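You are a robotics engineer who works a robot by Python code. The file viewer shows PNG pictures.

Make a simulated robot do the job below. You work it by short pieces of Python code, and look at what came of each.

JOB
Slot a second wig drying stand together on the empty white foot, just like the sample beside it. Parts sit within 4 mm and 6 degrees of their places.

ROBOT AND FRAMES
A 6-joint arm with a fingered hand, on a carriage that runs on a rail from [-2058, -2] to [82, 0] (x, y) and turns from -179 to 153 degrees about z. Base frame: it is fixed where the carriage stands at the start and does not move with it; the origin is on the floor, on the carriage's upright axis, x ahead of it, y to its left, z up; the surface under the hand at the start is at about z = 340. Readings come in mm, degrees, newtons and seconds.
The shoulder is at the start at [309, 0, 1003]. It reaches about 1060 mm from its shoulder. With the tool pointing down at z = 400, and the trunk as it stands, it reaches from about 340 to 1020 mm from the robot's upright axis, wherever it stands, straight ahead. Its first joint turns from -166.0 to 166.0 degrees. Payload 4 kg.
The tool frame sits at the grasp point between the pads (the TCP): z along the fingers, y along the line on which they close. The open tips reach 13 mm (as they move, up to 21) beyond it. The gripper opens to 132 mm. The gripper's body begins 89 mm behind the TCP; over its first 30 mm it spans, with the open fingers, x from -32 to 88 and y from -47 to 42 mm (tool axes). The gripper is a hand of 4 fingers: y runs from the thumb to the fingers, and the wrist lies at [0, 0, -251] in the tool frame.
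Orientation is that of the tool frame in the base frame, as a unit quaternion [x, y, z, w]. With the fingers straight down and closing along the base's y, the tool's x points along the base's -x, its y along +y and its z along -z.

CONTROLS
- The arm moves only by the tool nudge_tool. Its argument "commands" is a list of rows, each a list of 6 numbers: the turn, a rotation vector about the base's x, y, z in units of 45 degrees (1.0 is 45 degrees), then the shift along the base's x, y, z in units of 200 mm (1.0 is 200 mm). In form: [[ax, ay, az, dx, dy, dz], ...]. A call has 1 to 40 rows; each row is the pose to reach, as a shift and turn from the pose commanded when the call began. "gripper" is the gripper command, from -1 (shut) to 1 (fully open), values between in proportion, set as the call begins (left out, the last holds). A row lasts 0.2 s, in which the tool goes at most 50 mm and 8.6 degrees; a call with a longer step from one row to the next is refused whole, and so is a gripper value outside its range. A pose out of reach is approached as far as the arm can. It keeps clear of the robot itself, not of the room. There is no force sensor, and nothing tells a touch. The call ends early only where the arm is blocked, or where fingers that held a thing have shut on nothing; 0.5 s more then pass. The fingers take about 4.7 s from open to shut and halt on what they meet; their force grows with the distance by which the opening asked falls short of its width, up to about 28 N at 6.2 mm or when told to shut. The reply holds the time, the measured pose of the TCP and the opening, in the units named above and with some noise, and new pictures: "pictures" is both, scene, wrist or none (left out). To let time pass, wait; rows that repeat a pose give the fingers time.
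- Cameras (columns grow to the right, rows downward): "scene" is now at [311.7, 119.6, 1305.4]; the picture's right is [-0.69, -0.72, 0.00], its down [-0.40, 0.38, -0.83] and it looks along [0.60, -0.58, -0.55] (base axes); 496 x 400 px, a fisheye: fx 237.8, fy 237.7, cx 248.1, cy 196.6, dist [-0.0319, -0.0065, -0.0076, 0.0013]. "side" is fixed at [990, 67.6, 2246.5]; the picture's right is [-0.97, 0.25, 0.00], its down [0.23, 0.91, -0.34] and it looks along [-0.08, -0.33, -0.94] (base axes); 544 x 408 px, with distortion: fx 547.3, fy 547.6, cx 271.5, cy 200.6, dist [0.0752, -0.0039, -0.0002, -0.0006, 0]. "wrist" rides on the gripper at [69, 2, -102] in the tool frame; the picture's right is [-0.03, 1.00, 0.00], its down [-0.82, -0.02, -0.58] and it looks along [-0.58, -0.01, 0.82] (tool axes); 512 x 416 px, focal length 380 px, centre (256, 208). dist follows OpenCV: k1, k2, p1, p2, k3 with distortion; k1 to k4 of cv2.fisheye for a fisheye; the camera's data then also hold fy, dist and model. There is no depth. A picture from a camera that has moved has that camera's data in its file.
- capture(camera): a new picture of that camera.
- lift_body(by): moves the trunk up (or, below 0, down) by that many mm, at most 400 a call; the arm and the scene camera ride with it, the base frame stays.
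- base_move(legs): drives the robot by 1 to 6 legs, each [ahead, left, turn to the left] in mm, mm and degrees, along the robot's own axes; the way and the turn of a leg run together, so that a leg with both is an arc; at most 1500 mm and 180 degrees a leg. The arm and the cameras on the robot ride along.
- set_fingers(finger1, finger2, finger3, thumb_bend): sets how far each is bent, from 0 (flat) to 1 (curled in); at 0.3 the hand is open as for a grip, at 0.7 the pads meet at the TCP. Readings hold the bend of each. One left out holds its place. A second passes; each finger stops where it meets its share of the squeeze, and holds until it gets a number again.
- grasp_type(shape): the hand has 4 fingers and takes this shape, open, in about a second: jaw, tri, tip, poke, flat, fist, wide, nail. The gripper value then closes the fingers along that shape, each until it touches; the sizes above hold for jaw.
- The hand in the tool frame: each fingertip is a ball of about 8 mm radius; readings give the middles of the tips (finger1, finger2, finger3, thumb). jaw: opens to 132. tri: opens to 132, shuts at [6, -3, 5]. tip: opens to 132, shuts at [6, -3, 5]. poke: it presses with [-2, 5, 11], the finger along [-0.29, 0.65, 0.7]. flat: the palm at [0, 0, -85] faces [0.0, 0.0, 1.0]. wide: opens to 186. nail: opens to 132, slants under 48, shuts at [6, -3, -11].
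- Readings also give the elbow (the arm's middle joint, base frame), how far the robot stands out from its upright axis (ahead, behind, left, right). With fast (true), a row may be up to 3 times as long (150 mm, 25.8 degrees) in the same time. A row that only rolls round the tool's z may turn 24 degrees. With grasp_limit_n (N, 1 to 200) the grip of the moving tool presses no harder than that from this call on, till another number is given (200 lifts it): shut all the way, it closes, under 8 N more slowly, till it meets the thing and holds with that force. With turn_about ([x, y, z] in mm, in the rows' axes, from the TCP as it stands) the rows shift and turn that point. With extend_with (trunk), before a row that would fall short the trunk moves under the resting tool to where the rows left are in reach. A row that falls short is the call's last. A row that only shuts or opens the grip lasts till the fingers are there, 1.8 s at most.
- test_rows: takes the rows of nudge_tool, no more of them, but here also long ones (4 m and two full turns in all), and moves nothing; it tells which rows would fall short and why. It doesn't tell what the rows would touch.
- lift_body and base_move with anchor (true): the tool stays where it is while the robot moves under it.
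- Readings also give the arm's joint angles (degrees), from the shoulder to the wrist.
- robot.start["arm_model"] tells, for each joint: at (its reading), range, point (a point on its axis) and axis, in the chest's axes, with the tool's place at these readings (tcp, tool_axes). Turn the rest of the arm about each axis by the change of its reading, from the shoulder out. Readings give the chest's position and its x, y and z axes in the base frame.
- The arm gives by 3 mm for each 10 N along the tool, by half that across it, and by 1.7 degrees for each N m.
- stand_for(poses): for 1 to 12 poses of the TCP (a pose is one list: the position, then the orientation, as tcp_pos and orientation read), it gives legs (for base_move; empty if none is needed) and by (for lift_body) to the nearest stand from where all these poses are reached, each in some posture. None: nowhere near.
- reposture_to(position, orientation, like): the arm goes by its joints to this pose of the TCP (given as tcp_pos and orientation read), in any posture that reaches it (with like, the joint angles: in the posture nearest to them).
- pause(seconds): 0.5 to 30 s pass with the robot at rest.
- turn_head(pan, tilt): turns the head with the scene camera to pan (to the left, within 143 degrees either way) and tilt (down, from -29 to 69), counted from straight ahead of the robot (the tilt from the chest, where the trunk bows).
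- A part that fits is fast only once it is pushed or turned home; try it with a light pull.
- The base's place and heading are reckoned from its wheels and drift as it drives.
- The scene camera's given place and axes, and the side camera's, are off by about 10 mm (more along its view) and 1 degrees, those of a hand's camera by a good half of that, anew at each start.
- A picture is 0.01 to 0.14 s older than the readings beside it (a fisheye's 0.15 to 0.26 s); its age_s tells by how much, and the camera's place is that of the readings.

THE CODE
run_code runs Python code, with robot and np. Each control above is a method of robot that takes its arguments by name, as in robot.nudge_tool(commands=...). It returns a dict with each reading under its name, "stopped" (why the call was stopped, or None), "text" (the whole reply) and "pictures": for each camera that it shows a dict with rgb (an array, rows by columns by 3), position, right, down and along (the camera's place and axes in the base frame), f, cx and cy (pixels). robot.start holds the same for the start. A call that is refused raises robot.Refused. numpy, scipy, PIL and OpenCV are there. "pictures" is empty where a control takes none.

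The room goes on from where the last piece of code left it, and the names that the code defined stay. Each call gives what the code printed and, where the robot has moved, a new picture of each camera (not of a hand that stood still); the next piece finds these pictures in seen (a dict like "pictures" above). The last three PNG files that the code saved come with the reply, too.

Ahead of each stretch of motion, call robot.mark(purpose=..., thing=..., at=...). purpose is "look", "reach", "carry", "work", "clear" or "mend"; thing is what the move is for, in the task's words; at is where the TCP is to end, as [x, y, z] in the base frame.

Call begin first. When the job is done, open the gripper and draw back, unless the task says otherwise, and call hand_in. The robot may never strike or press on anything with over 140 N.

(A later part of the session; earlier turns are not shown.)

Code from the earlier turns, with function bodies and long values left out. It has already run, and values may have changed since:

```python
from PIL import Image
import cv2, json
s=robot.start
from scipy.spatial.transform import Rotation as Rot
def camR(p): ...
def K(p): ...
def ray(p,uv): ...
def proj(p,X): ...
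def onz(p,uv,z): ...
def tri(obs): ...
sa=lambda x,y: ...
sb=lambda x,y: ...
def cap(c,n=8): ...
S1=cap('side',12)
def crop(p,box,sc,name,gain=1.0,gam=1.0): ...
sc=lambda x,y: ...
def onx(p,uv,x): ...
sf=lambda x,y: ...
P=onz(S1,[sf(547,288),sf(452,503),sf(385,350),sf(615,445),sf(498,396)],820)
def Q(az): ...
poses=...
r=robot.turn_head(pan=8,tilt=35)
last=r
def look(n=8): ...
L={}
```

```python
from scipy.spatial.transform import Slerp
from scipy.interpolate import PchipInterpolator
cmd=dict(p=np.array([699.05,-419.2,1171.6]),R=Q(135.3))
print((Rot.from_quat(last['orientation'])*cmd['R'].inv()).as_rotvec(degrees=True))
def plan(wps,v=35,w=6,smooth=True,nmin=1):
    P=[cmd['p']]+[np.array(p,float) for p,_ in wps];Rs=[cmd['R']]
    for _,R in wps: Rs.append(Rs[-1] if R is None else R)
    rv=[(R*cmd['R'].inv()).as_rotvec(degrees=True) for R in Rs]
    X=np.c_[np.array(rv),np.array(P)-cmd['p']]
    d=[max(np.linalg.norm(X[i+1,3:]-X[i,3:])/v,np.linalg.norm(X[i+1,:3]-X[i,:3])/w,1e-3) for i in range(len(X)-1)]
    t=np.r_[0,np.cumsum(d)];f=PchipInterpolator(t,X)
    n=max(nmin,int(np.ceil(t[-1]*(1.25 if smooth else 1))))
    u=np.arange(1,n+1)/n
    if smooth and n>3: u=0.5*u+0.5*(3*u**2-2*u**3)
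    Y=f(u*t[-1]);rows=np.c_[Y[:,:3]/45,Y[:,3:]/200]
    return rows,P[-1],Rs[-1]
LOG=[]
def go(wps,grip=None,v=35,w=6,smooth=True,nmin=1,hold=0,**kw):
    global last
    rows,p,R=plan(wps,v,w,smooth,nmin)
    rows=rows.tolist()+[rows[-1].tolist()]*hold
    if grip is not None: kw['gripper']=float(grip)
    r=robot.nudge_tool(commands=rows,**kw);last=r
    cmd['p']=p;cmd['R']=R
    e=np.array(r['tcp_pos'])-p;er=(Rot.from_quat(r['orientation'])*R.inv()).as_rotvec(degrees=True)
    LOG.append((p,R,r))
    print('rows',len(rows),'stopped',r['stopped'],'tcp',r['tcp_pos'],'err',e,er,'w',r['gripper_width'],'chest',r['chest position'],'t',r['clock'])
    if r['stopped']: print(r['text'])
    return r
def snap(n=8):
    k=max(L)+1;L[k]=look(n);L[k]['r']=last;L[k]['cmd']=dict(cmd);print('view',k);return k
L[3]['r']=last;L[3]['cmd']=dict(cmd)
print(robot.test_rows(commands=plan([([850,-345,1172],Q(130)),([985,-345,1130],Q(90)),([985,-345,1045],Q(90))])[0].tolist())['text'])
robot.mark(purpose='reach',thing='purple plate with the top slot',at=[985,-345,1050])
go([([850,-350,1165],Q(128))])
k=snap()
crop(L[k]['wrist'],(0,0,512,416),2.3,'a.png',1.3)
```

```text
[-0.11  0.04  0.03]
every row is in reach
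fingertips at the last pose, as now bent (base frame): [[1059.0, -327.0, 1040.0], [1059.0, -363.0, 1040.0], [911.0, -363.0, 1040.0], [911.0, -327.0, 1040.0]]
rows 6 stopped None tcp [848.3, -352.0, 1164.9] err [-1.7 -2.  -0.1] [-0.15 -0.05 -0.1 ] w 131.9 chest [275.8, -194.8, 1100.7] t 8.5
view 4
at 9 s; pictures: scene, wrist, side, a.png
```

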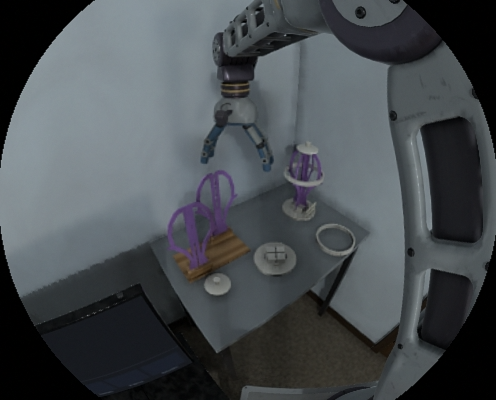

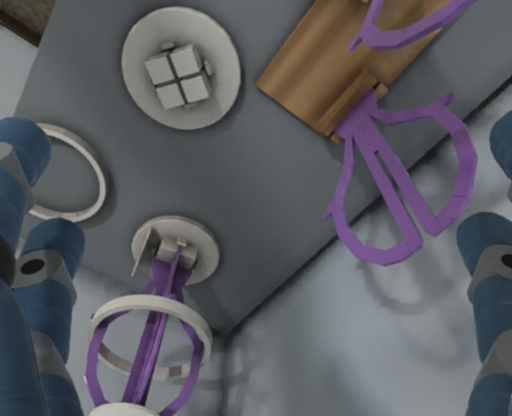

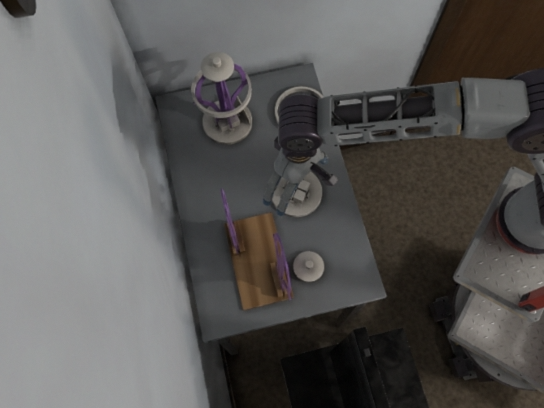

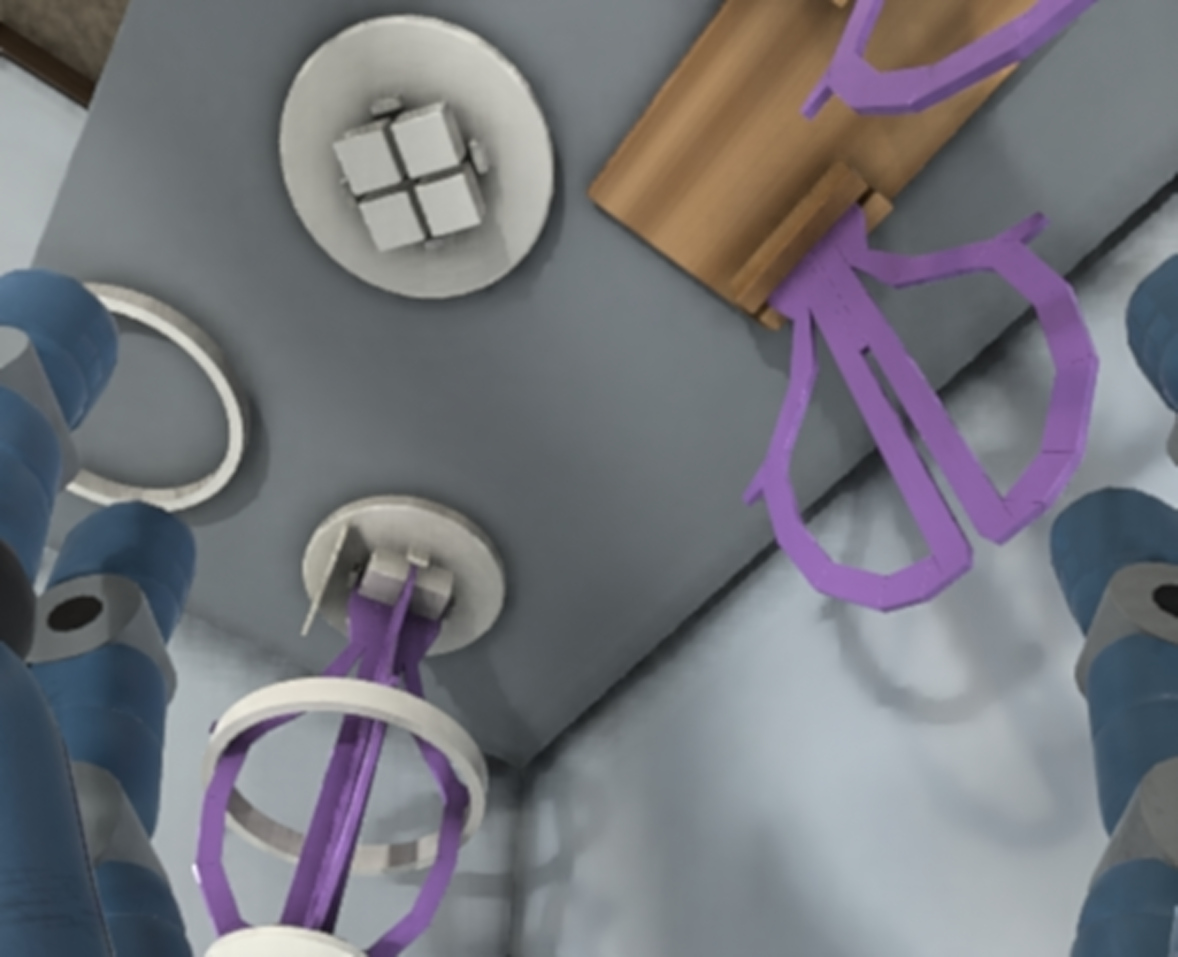

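```python
W3=L[3]['wrist'];W4=L[4]['wrist'];C3=L[3]['scene'];C4=L[4]['scene']
def Z(x0,y0,sc): return lambda x,y:(x0+(x+.5)/sc-.5,y0+(y+.5)/sc-.5)
w4=Z(0,0,2.3);w3=Z(230,35,8);c3=Z(110,130,4.5)
print('cross',tri([(W3,w3(530,614)),(W4,w4(410,183))]),tri([(W3,w3(530,614)),(W4,w4(410,183)),(S1,sf(498,396)),(C3,c3(745,551))]))
print('lugR',tri([(W4,w4(748,498)),(C3,c3(567,293)),(W3,(433,258))]))
print('top',tri([(W4,w4(985,548)),(C3,c3(465,193))]))
def rect(p,o,ex,ey,ur,vr,sc,name=None,gain=1.3,grid=10):
    u=np.arange(ur[0],ur[1],1/sc);v=np.arange(vr[1],vr[0],-1/sc);U,V=np.meshgrid(u,v)
    X=np.array(o)+U[...,None]*np.array(ex)+V[...,None]*np.array(ey)
    uv=proj(p,X.reshape(-1,3)).reshape(U.shape+(2,)).astype(np.float32)
    a=cv2.remap(np.asarray(p.get('f32',p['rgb']),np.float32),uv[...,0],uv[...,1],cv2.INTER_CUBIC)
    a=np.clip(a*gain,0,255).astype(np.uint8).copy()
    if grid:
        b=a.copy()
        for x in np.arange(np.ceil(ur[0]/grid)*grid,ur[1],grid):
            c=int(round((x-ur[0])*sc));cv2.line(b,(c,0),(c,a.shape[0]),(255,255,0),1)
            if x%(2*grid)==0: cv2.putText(a,str(int(x)),(c+1,12),0,.4,(255,0,0))
        for y in np.arange(np.ceil(vr[0]/grid)*grid,vr[1],grid):
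            c=int(round((vr[1]-y)*sc));cv2.line(b,(0,c),(a.shape[1],c),(255,255,0),1)
            if y%(2*grid)==0: cv2.putText(a,str(int(y)),(1,c-1),0,.4,(255,0,0))
        a=cv2.addWeighted(a,.75,b,.25,0)
    if name: Image.fromarray(a).save(name)
    return a
rect(W4,[985,-350,0],[0,-1,0],[0,0,1],(-110,110),(780,1080),4,'a.png')
crop(W4,(310,60,490,280),6,'b.png',1.3)
```

```text
cross (array([ 814.71, -462.54,  801.71]), [0.4, 0.4]) (array([ 802.4 , -452.03,  823.54]), [7.6, 12.0, 14.1, 5.4])
lugR (array([1016.63, -446.57,  933.59]), [2.8, 4.6, 5.1])
top (array([1025.34, -368.08, 1040.81]), [1.1, 1.1])
at 9 s; pictures: a.png, b.png
```

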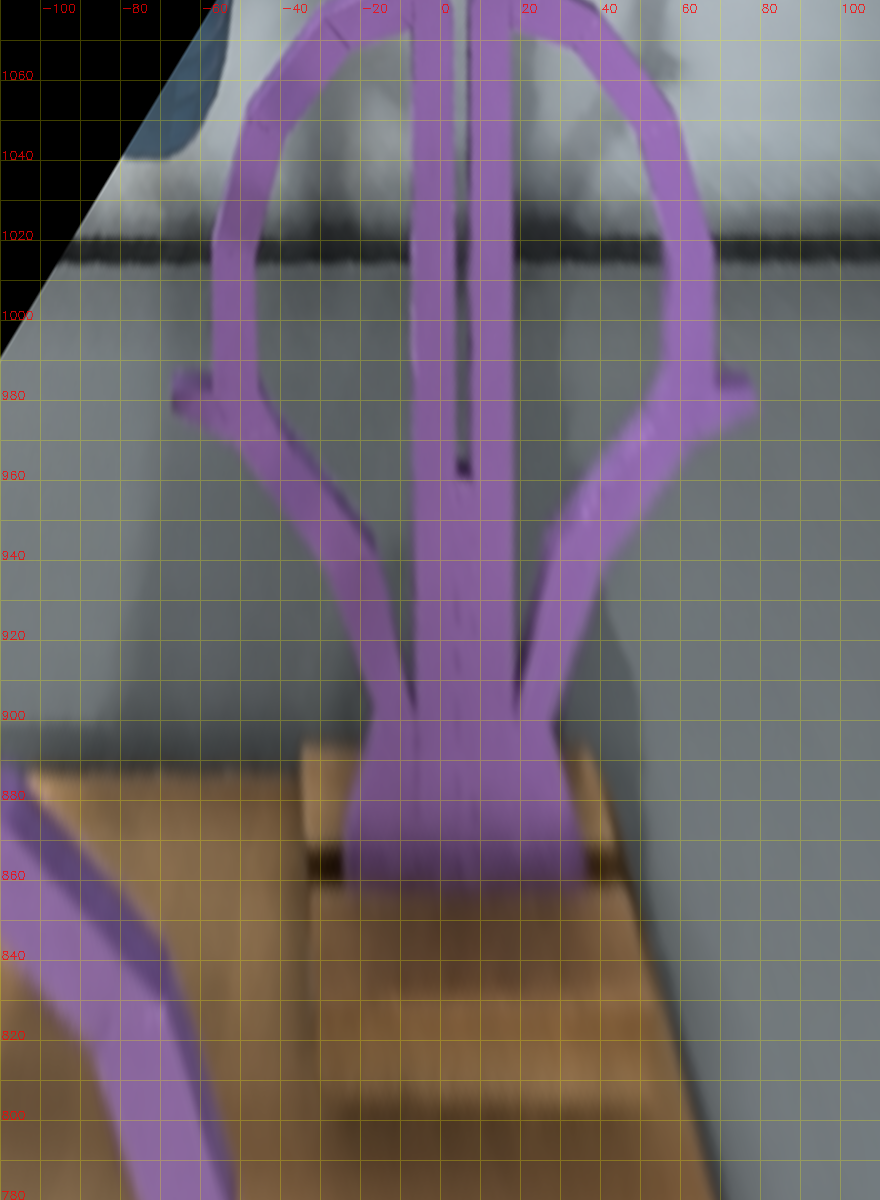

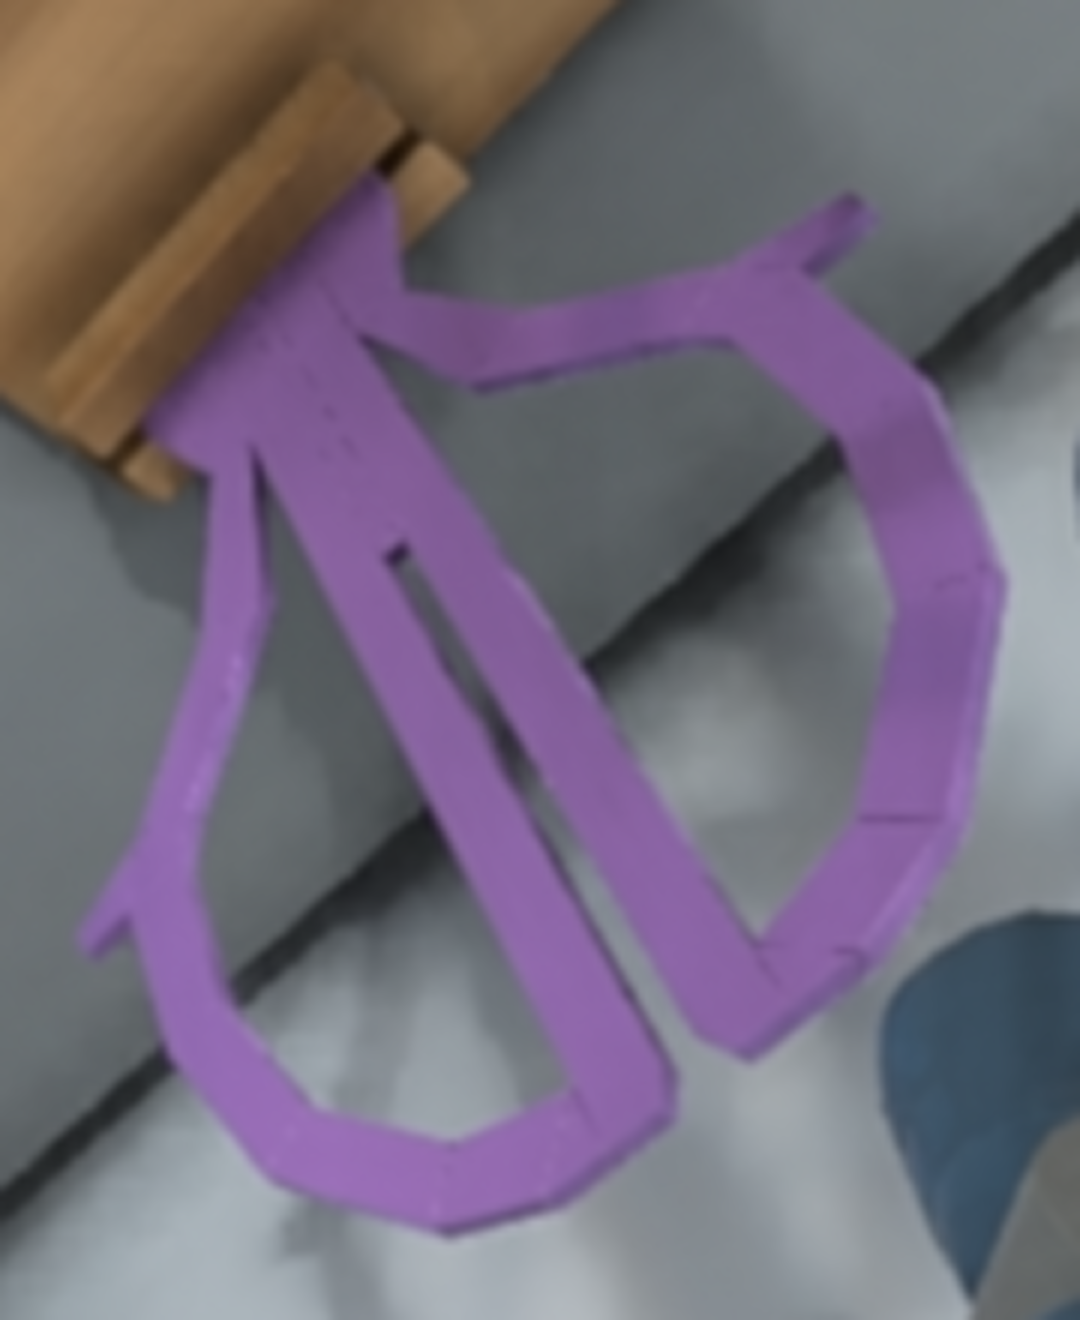

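```python
S3=L[3]['side'];S4=L[4]['side']
def tile(items,name,cols=3):
    h=max(a.shape[0] for a in items);w=max(a.shape[1] for a in items);rows=-(-len(items)//cols)
    T=np.zeros((rows*h,cols*w,3),np.uint8)
    for i,a in enumerate(items): T[(i//cols)*h:(i//cols)*h+a.shape[0],(i%cols)*w:(i%cols)*w+a.shape[1]]=a
    Image.fromarray(T).save(name)
def gcrop(p,box,sc,name=None,gain=1.4,step=10,pts=None):
    a=crop(p,box,sc,None,gain).copy();b=a.copy()
    if step:
      for x in range(-(-box[0]//step)*step,box[2],step):
        c=int((x-box[0]+.5)*sc);cv2.line(b,(c,0),(c,a.shape[0]),(255,255,0),1);cv2.putText(a,str(x),(c+1,11),0,.38,(255,0,0))
      for y in range(-(-box[1]//step)*step,box[3],step):
        c=int((y-box[1]+.5)*sc);cv2.line(b,(0,c),(a.shape[1],c),(255,255,0),1);cv2.putText(a,str(y),(1,c-1),0,.38,(255,0,0))
      a=cv2.addWeighted(a,.8,b,.2,0)
    if pts is not None:
        for u,v in np.atleast_2d(pts):
            if abs(u)<2000 and abs(v)<2000: cv2.circle(a,(int(((u-box[0]+.5)*sc-.5)*16),int(((v-box[1]+.5)*sc-.5)*16)),24,(255,0,0),-1,cv2.LINE_AA,4)
    if name: Image.fromarray(a).save(name)
    return a
def tips(r): return Rot.from_quat(r['orientation']).apply(np.array(r['fingertips']))+r['tcp_pos']
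t3=tips(L[3]['r']);t4=tips(L[4]['r'])
tile([gcrop(S3,(315,120,405,185),7,pts=proj(S3,t3)),gcrop(S4,(250,165,340,230),7,pts=proj(S4,t4)),gcrop(C3,(260,135,350,200),7,pts=proj(C3,t3)),gcrop(C4,(190,115,280,180),7,pts=proj(C4,t4))],'a.png',2)
gcrop(W4,(0,0,512,416),2.5,'b.png',step=50,pts=proj(W4,t4))
gcrop(W3,(0,0,512,416),2.5,'c.png',step=50,pts=proj(W3,t3))
print(C3['position'],C4['position'],camR(C3)-camR(C4))
```

```text
[ 439.6  -70.3 1402.4] [ 439.6  -70.3 1402.3] [[-0.  0.  0.]
 [ 0.  0. -0.]
 [-0. -0.  0.]]
at 9 s; pictures: a.png, b.png, c.png
```

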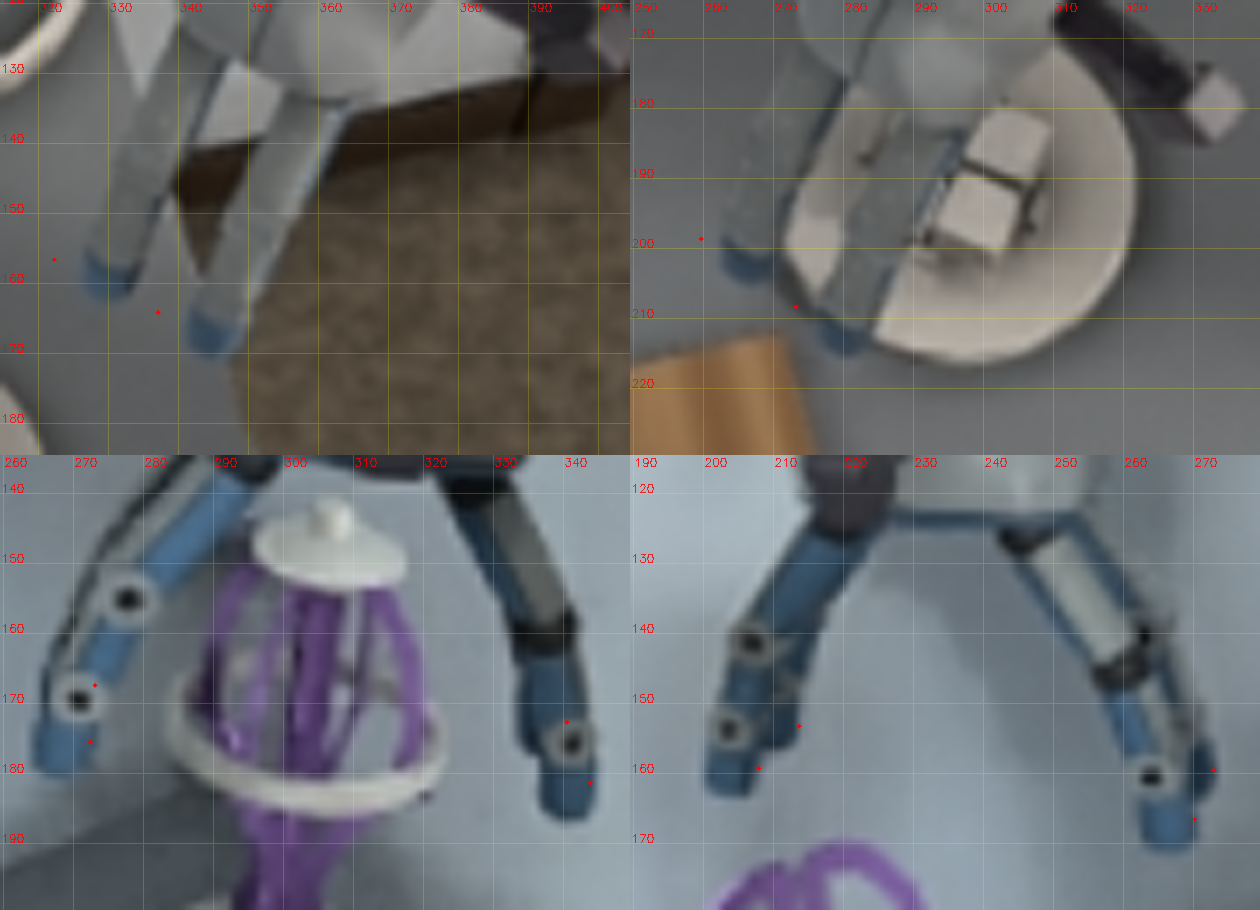

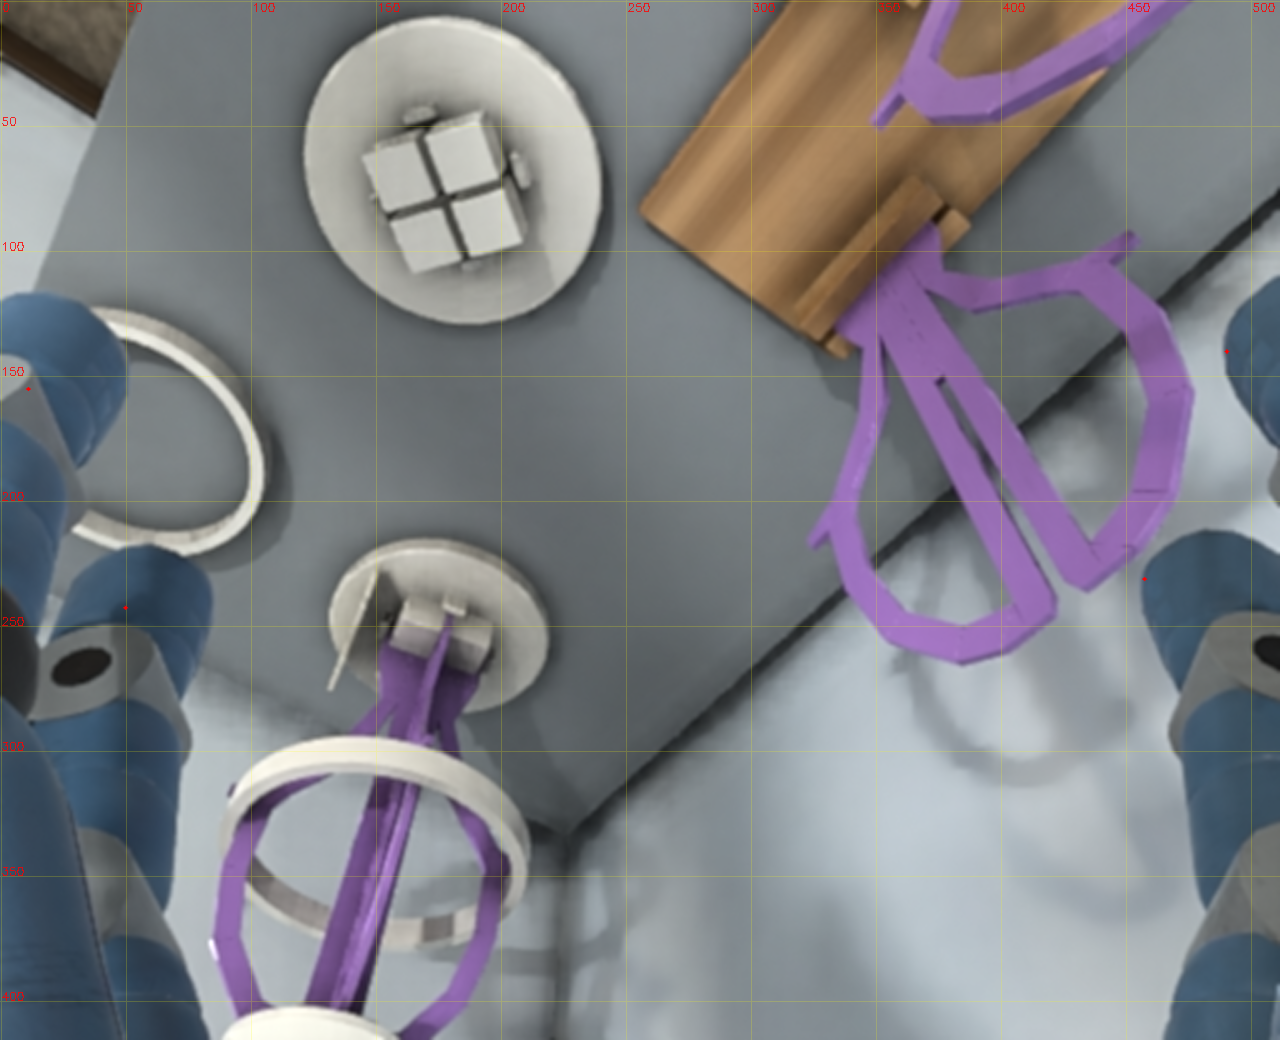

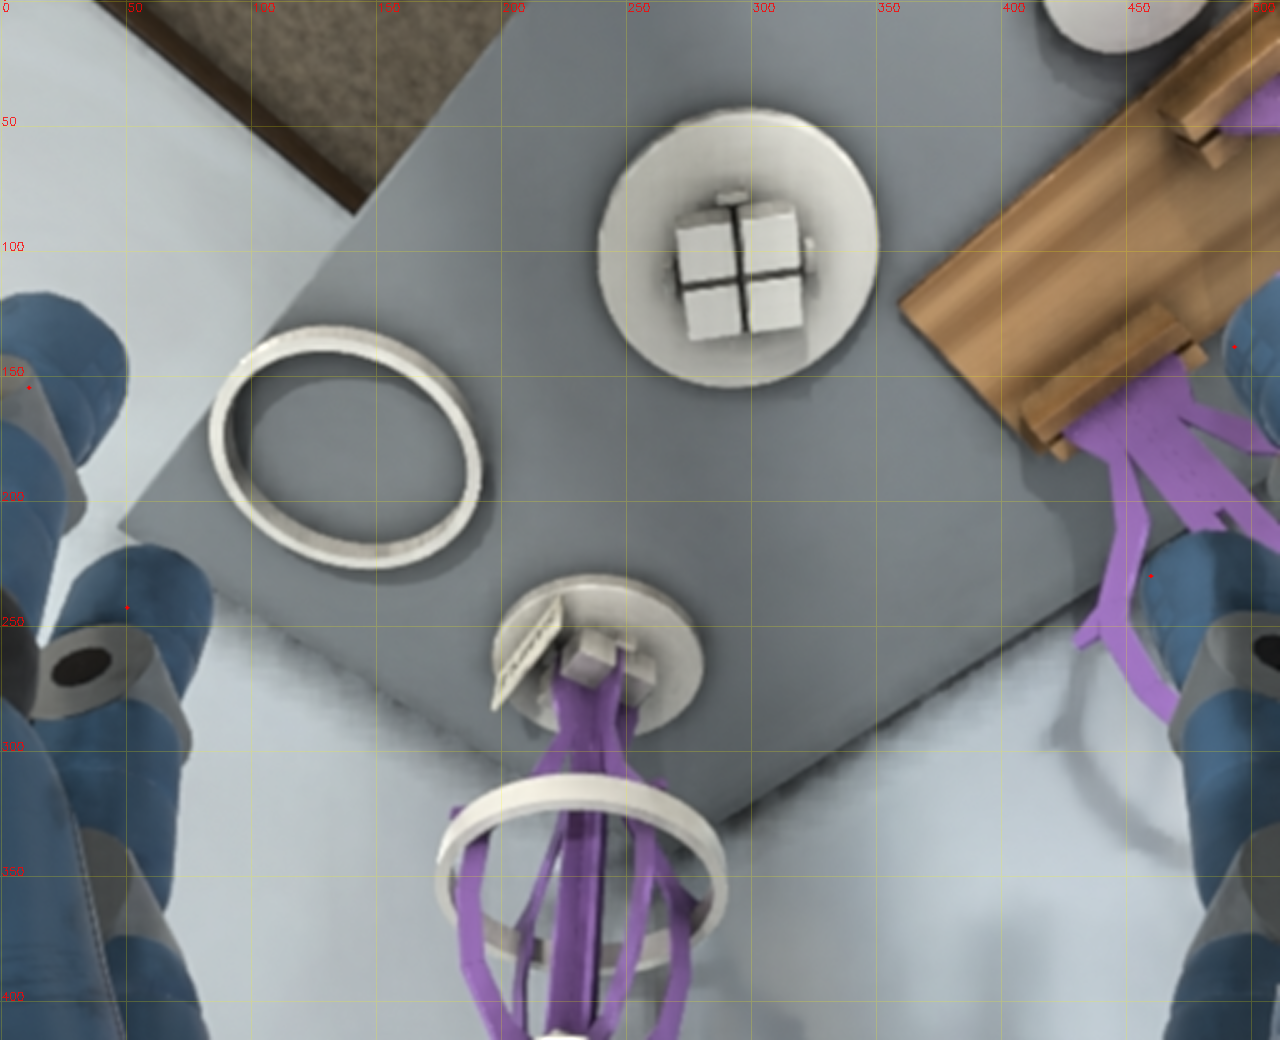

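```python
from scipy.optimize import least_squares
from scipy.ndimage import map_coordinates,gaussian_filter
def fproj(p,X):
    c=(np.asarray(X,float).reshape(-1,3)-p['position'])@p['R'].T
    m=p.get('model')
    if m=='fisheye':
        r=np.hypot(c[:,0],c[:,1])+1e-9;th=np.arctan2(r,c[:,2]);k=p['dist'];t2=th*th
        n=c[:,:2]*(th*(1+t2*(k[0]+t2*(k[1]+t2*(k[2]+t2*k[3]))))/r)[:,None]
    else:
        n=c[:,:2]/np.maximum(c[:,2:],1e-3)
        if m=='radial':
            k=p['dist'];x,y=n.T;r2=x*x+y*y;g=1+r2*(k[0]+r2*k[1])
            n=np.c_[x*g+2*k[2]*x*y+k[3]*(r2+2*x*x),y*g+k[2]*(r2+2*y*y)+2*k[3]*x*y]
    return n*[p['f'],p.get('fy',p['f'])]+[p['cx'],p['cy']]
PV={};PM={};PS={}
def addp(n,v,s,force=False):
    if n in PV and not force: return
    PV[n]=np.array(v,float).ravel();PM[n]=PV[n].copy();PS[n]=np.ones(len(PV[n]))*s
def rv(v): return cv2.Rodrigues(np.radians(np.asarray(v,float)))[0]
addp('wrist',np.zeros(6),[6,6,6,.6,.6,.6]);addp('scene',np.zeros(6),[10,10,15,1,1,1]);addp('side',np.zeros(6),[15,15,20,1.2,1.2,1.2])
def orth(R):
    u,_,vt=np.linalg.svd(R);return u@vt
def cam(k,c,P=None):
    P=PV if P is None else P
    p=L[k][c];q=dict(p)
    if 'R0' not in p: p['R0']=orth(camR(p))
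    R=p['R0'];d=P[c];pos=p['position']+R.T@d[:3];R=rv(d[3:])@R
    n=P.get(f'n_{c}_{k}')
    if n is not None:
        o=np.array(L[k]['r']['tcp_pos']) if c=='wrist' else pos
        D=rv(n[3:]);pos=o+D@(pos-o)+n[:3];R=R@D.T
    q['position']=pos;q['R']=R;q['right'],q['down'],q['along']=R;return q
def tool(k,P=None):
    P=PV if P is None else P
    r=L[k]['r'];o=np.array(r['tcp_pos'])
    if 'Rt' not in L[k]: L[k]['Rt']=orth(camR(L[k]['wrist'])).T@RCT
    R=L[k]['Rt'];n=P.get(f'n_wrist_{k}')
    if n is not None: o=o+n[:3];R=rv(n[3:])@R
    return o,R
for k in(3,4):
    Rt=Rot.from_quat(L[k]['r']['orientation']).as_matrix();print((camR(L[k]['wrist'])@Rt).round(4).tolist(),Rt.T@(L[k]['wrist']['position']-L[k]['r']['tcp_pos']))
Rt=Rot.from_quat(s['orientation']).as_matrix();print((camR(s['pictures']['wrist'])@Rt).round(4).tolist(),Rt.T@(s['pictures']['wrist']['position']-s['tcp_pos']))
print(seen['wrist']['position'],L[4]['wrist']['position'],robot.capture(camera='wrist')['pictures']['wrist']['position'])
```

```text
[[-0.0291, 0.9996, -0.0025], [-0.8158, -0.0253, -0.5777], [-0.5775, -0.0148, 0.8163]] [  69.7     3.12 -100.96]
[[-0.0275, 0.9996, -0.0004], [-0.8164, -0.0227, -0.5771], [-0.5769, -0.0154, 0.8168]] [  70.19    3.81 -101.39]
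[[-0.0235, 0.9998, 0.0016], [-0.8153, -0.0181, -0.5788], [-0.5785, -0.0148, 0.8156]] [  70.7     2.9  -101.35]
[ 808.1 -294.  1266.1] [ 808.1 -294.  1266.1] [ 808.1 -294.  1266.1]
at 9 s; pictures: none, as the robot has not moved
```

```python
RCT=orth(np.array([[-0.0267,0.9996,-0.0004],[-0.8158,-0.022,-0.5779],[-0.5776,-0.015,0.8162]]));TCT=np.array([69.3,2.3,-101.7])
def tool(k,P=None):
    P=PV if P is None else P
    w=L[k]['wrist']
    if 'R0' not in w: w['R0']=orth(camR(w))
    R=w['R0'].T@RCT;o=w['position']-R@TCT;n=P.get(f'n_wrist_{k}')
    if n is not None: o=o+n[:3];R=rv(n[3:])@R
    return o,R
def regview(k): addp(f'n_wrist_{k}',np.zeros(6),[.25,.25,.25,.03,.03,.03])
for k in(3,4): regview(k)
OBS={}
class Rec(dict):
    def __init__(s,d): super().__init__(d);s.used=set()
    def __getitem__(s,k): s.used.add(k);return dict.__getitem__(s,k)
    def get(s,k,d=None):
        if k in s: s.used.add(k)
        return dict.get(s,k,d)
def solve(free=None,obs=None,it=8,verbose=True,hub=2.0):
    names=list(OBS) if obs is None else obs
    dep={}
    for o in names: r=Rec(PV);OBS[o](r);dep[o]=r.used
    used=set().union(*dep.values())
    free=[n for n in PV if n in used and (free is None or n in free)]
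    names=[o for o in names if dep[o]&set(free)]
    idx={};i=0
    for n in free: idx[n]=slice(i,i+len(PV[n]));i+=len(PV[n])
    N=i
    for _ in range(it):
        H=np.zeros((N,N));g=np.zeros(N)
        for n in free:
            ii=np.arange(N)[idx[n]];H[ii,ii]+=1/PS[n]**2;g[ii]+=(PV[n]-PM[n])/PS[n]**2
        for o in names:
            r=OBS[o](PV)
            if len(r)==0: continue
            w=1/(1+(r/hub)**2/2);cols=[];J=[]
            for n in dep[o]:
                if n not in idx: continue
                for j in range(len(PV[n])):
                    PV[n][j]+=1e-4;J.append((OBS[o](PV)-r)/1e-4);PV[n][j]-=1e-4;cols.append(idx[n].start+j)
            J=np.array(J);H[np.ix_(cols,cols)]+=(J*w)@J.T;g[cols]+=(J*w)@r
        dx=-np.linalg.solve(H,g)
        for n in free: PV[n]+=dx[idx[n]]
        if abs(dx).max()<2e-3: break
    global COV,IDX
    COV=np.linalg.inv(H);IDX=idx
    if verbose:
        print({o:round(float(np.sqrt(np.mean(OBS[o](PV)**2))),1) for o in names if len(OBS[o](PV))})
def show(*ns):
    for n in ns: print(n,PV[n],'+-',np.sqrt(np.diag(COV))[IDX[n]] if n in IDX else '')
def ptobs(name,k,c,uv,f,sig=.7):
    uv=np.array(uv,float);OBS[f'{name}@{c}{k}']=lambda P:((fproj(cam(k,c,P),f(P))-uv)/sig).ravel()
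def land(name,obs,sig=.7):
    addp(name,tri([(L[k][c],uv) for k,c,uv in obs])[0],1000)
    for k,c,uv in obs: ptobs(name,k,c,uv,lambda P:P[name],sig)
g25=Z(0,0,2.5);s8=Z(205,180,8);w6=Z(310,60,6)
land('cross',[(3,'wrist',w3(530,614)),(4,'wrist',g25(446,199)),(3,'side',sf(498,396)),(3,'scene',c3(745,551))],.4)
land('bc1',[(3,'wrist',g25(900,306)),(4,'wrist',g25(641,211)),(3,'side',s8(535,258)),(3,'scene',c3(627,540))])
land('tc2',[(3,'wrist',g25(117,526)),(3,'side',sa(650,133)),(4,'scene',(368.5,233))],1)
land('tc1',[(3,'side',sa(945,1065)),(3,'scene',c3(481,997))],1)
land('bc2',[(3,'side',s8(306,1042)),(3,'scene',c3(281,570))],1)
land('lugR',[(3,'wrist',g25(1078,642)),(4,'wrist',g25(811,544)),(3,'scene',c3(569,293))],1)
land('slotb',[(3,'wrist',g25(1221,515)),(4,'wrist',g25(941,381))],1)
land('Atop',[(4,'wrist',w6(712,1090)),(3,'scene',c3(465,191))],1.5)
land('capk',[(3,'side',s8(835,672)),(3,'scene',c3(477,671))],1)
land('sknob',[(3,'side',Z(180,45,10)(368,158)),(3,'scene',c3(888,55))],1)
TIP=np.array([[18,74,5],[-18,74,5],[-18,-74,5],[18,-74,5.]])
addp('tipv',[1,-1],[1,1.5])
def tipf(k,i):
    def f(P):
        o,R=tool(k,P);t=TIP[i]+[0,np.sign(TIP[i][1])*P['tipv'][0],P['tipv'][1]];return o+R@t
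    return f
for k,c,i,uv,sg in[(3,'side',1,(330.3,158.6),.7),(3,'side',0,(345,166.6),.7),(4,'side',1,(266.8,201),.7),(4,'side',0,(280.3,211),.7),(3,'scene',0,(268,176.5),.6),(3,'scene',3,(340.5,183),.6),(4,'scene',0,(203.8,160),.6),(4,'scene',3,(266.4,167.6),.6),(4,'scene',1,(209.7,153.8),.8),
   (4,'wrist',1,(485,239),3),(4,'wrist',2,(56,245),3),(4,'wrist',3,(17,149),4)]:
    ptobs(f'tip{i}',k,c,uv,tipf(k,i),sg)
solve(hub=50);solve()
show('wrist','scene','side','tipv','cross','bc1','bc2','tc1','tc2','lugR','slotb','Atop','capk','sknob')
```

```text
{'cross@wrist3': 0.2, 'cross@wrist4': 0.4, 'cross@side3': 0.1, 'cross@scene3': 0.7, 'bc1@wrist3': 0.1, 'bc1@wrist4': 0.1, 'bc1@side3': 0.3, 'bc1@scene3': 0.5, 'tc2@wrist3': 0.3, 'tc2@side3': 0.2, 'tc2@scene4': 0.4, 'tc1@side3': 0.1, 'tc1@scene3': 0.1, 'bc2@side3': 0.1, 'bc2@scene3': 0.1, 'lugR@wrist3': 0.4, 'lugR@wrist4': 0.4, 'lugR@scene3': 0.4, 'slotb@wrist3': 0.1, 'slotb@wrist4': 0.1, 'Atop@wrist4': 0.0, 'Atop@scene3': 0.2, 'capk@side3': 0.1, 'capk@scene3': 0.1, 'sknob@side3': 0.0, 'sknob@scene3': 0.1, 'tip1@side3': 0.1, 'tip0@side3': 0.1, 'tip1@side4': 0.2, 'tip0@side4': 0.1, 'tip0@scene3': 0.2, 'tip3@scene3': 0.3, 'tip0@scene4': 0.3, 'tip3@scene4': 0.3, 'tip1@scene4': 0.2, 'tip1@wrist4': 0.1, 'tip2@wrist4': 0.4, 'tip3@wrist4': 0.4}
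{'cross@wrist3': 0.2, 'cross@wrist4': 0.4, 'cross@side3': 0.1, 'cross@scene3': 0.7, 'bc1@wrist3': 0.1, 'bc1@wrist4': 0.1, 'bc1@side3': 0.3, 'bc1@scene3': 0.5, 'tc2@wrist3': 0.3, 'tc2@side3': 0.2, 'tc2@scene4': 0.4, 'tc1@side3': 0.1, 'tc1@scene3': 0.1, 'bc2@side3': 0.1, 'bc2@scene3': 0.1, 'lugR@wrist3': 0.4, 'lugR@wrist4': 0.4, 'lugR@scene3': 0.4, 'slotb@wrist3': 0.1, 'slotb@wrist4': 0.1, 'Atop@wrist4': 0.0, 'Atop@scene3': 0.2, 'capk@side3': 0.1, 'capk@scene3': 0.1, 'sknob@side3': 0.0, 'sknob@scene3': 0.1, 'tip1@side3': 0.1, 'tip0@side3': 0.1, 'tip1@side4': 0.2, 'tip0@side4': 0.1, 'tip0@scene3': 0.2, 'tip3@scene3': 0.3, 'tip0@scene4': 0.3, 'tip3@scene4': 0.3, 'tip1@scene4': 0.2, 'tip1@wrist4': 0.1, 'tip2@wrist4': 0.4, 'tip3@wrist4': 0.4}
wrist [-3.63 -0.81  3.81 -0.19  0.35  0.58] +- [1.19 1.36 1.8  0.38 0.31 0.23]
scene [ 5.62 -4.   -2.66  0.19 -0.13 -0.08] +- [3.38 3.94 3.18 0.41 0.35 0.29]
side [ 7.49  0.83  4.01 -0.21  1.19  0.35] +- [7.36 7.12 7.49 0.34 0.35 0.37]
tipv [ 0.91 -1.16] +- [0.6  1.44]
cross [ 808.49 -467.6   798.75] +- [2.08 2.25 2.98]
bc1 [ 892.16 -422.49  771.14] +- [2.3  2.58 4.02]
bc2 [1029.64 -175.09  764.08] +- [3.97 3.81 7.46]
tc1 [ 645.2  -123.19  750.35] +- [3.23 3.6  9.85]
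tc2 [ 650.42 -880.11  757.18] +- [ 3.39  9.59 10.4 ]
lugR [1004.51 -449.2   937.52] +- [2.88 2.28 4.29]
slotb [1003.56 -367.77  917.33] +- [2.88 2.04 4.71]
Atop [1007.82 -366.8  1053.03] +- [11.53  4.33 11.78]
capk [ 829.95 -245.9   804.86] +- [3.14 3.4  6.92]
sknob [ 950.91 -733.82 1085.9 ] +- [3.43 5.26 6.16]
at 9 s; pictures: none, as the robot has not moved
```

```python
rect(cam(4,'wrist'),[1002,-367.5,0],[0,-1,0],[0,0,1],(-100,100),(770,1075),4,'a.png')
a=rect(cam(4,'scene'),[1004,-367.5,0],[0,-1,0],[0,0,1],(-100,100),(760,1075),3)
print(onz(cam(3,'side'),[s8(625,880),s8(275,575)],800))
b=rect(cam(4,'scene'),[915,-232,0],[0,-1,0],[0,0,1],(-100,100),(760,1075),3)
tile([a,b],'b.png',2)
```

```text
[[ 914.72 -195.51  800.  ]
 [1005.16 -324.15  800.  ]]
at 9 s; pictures: a.png, b.png
```

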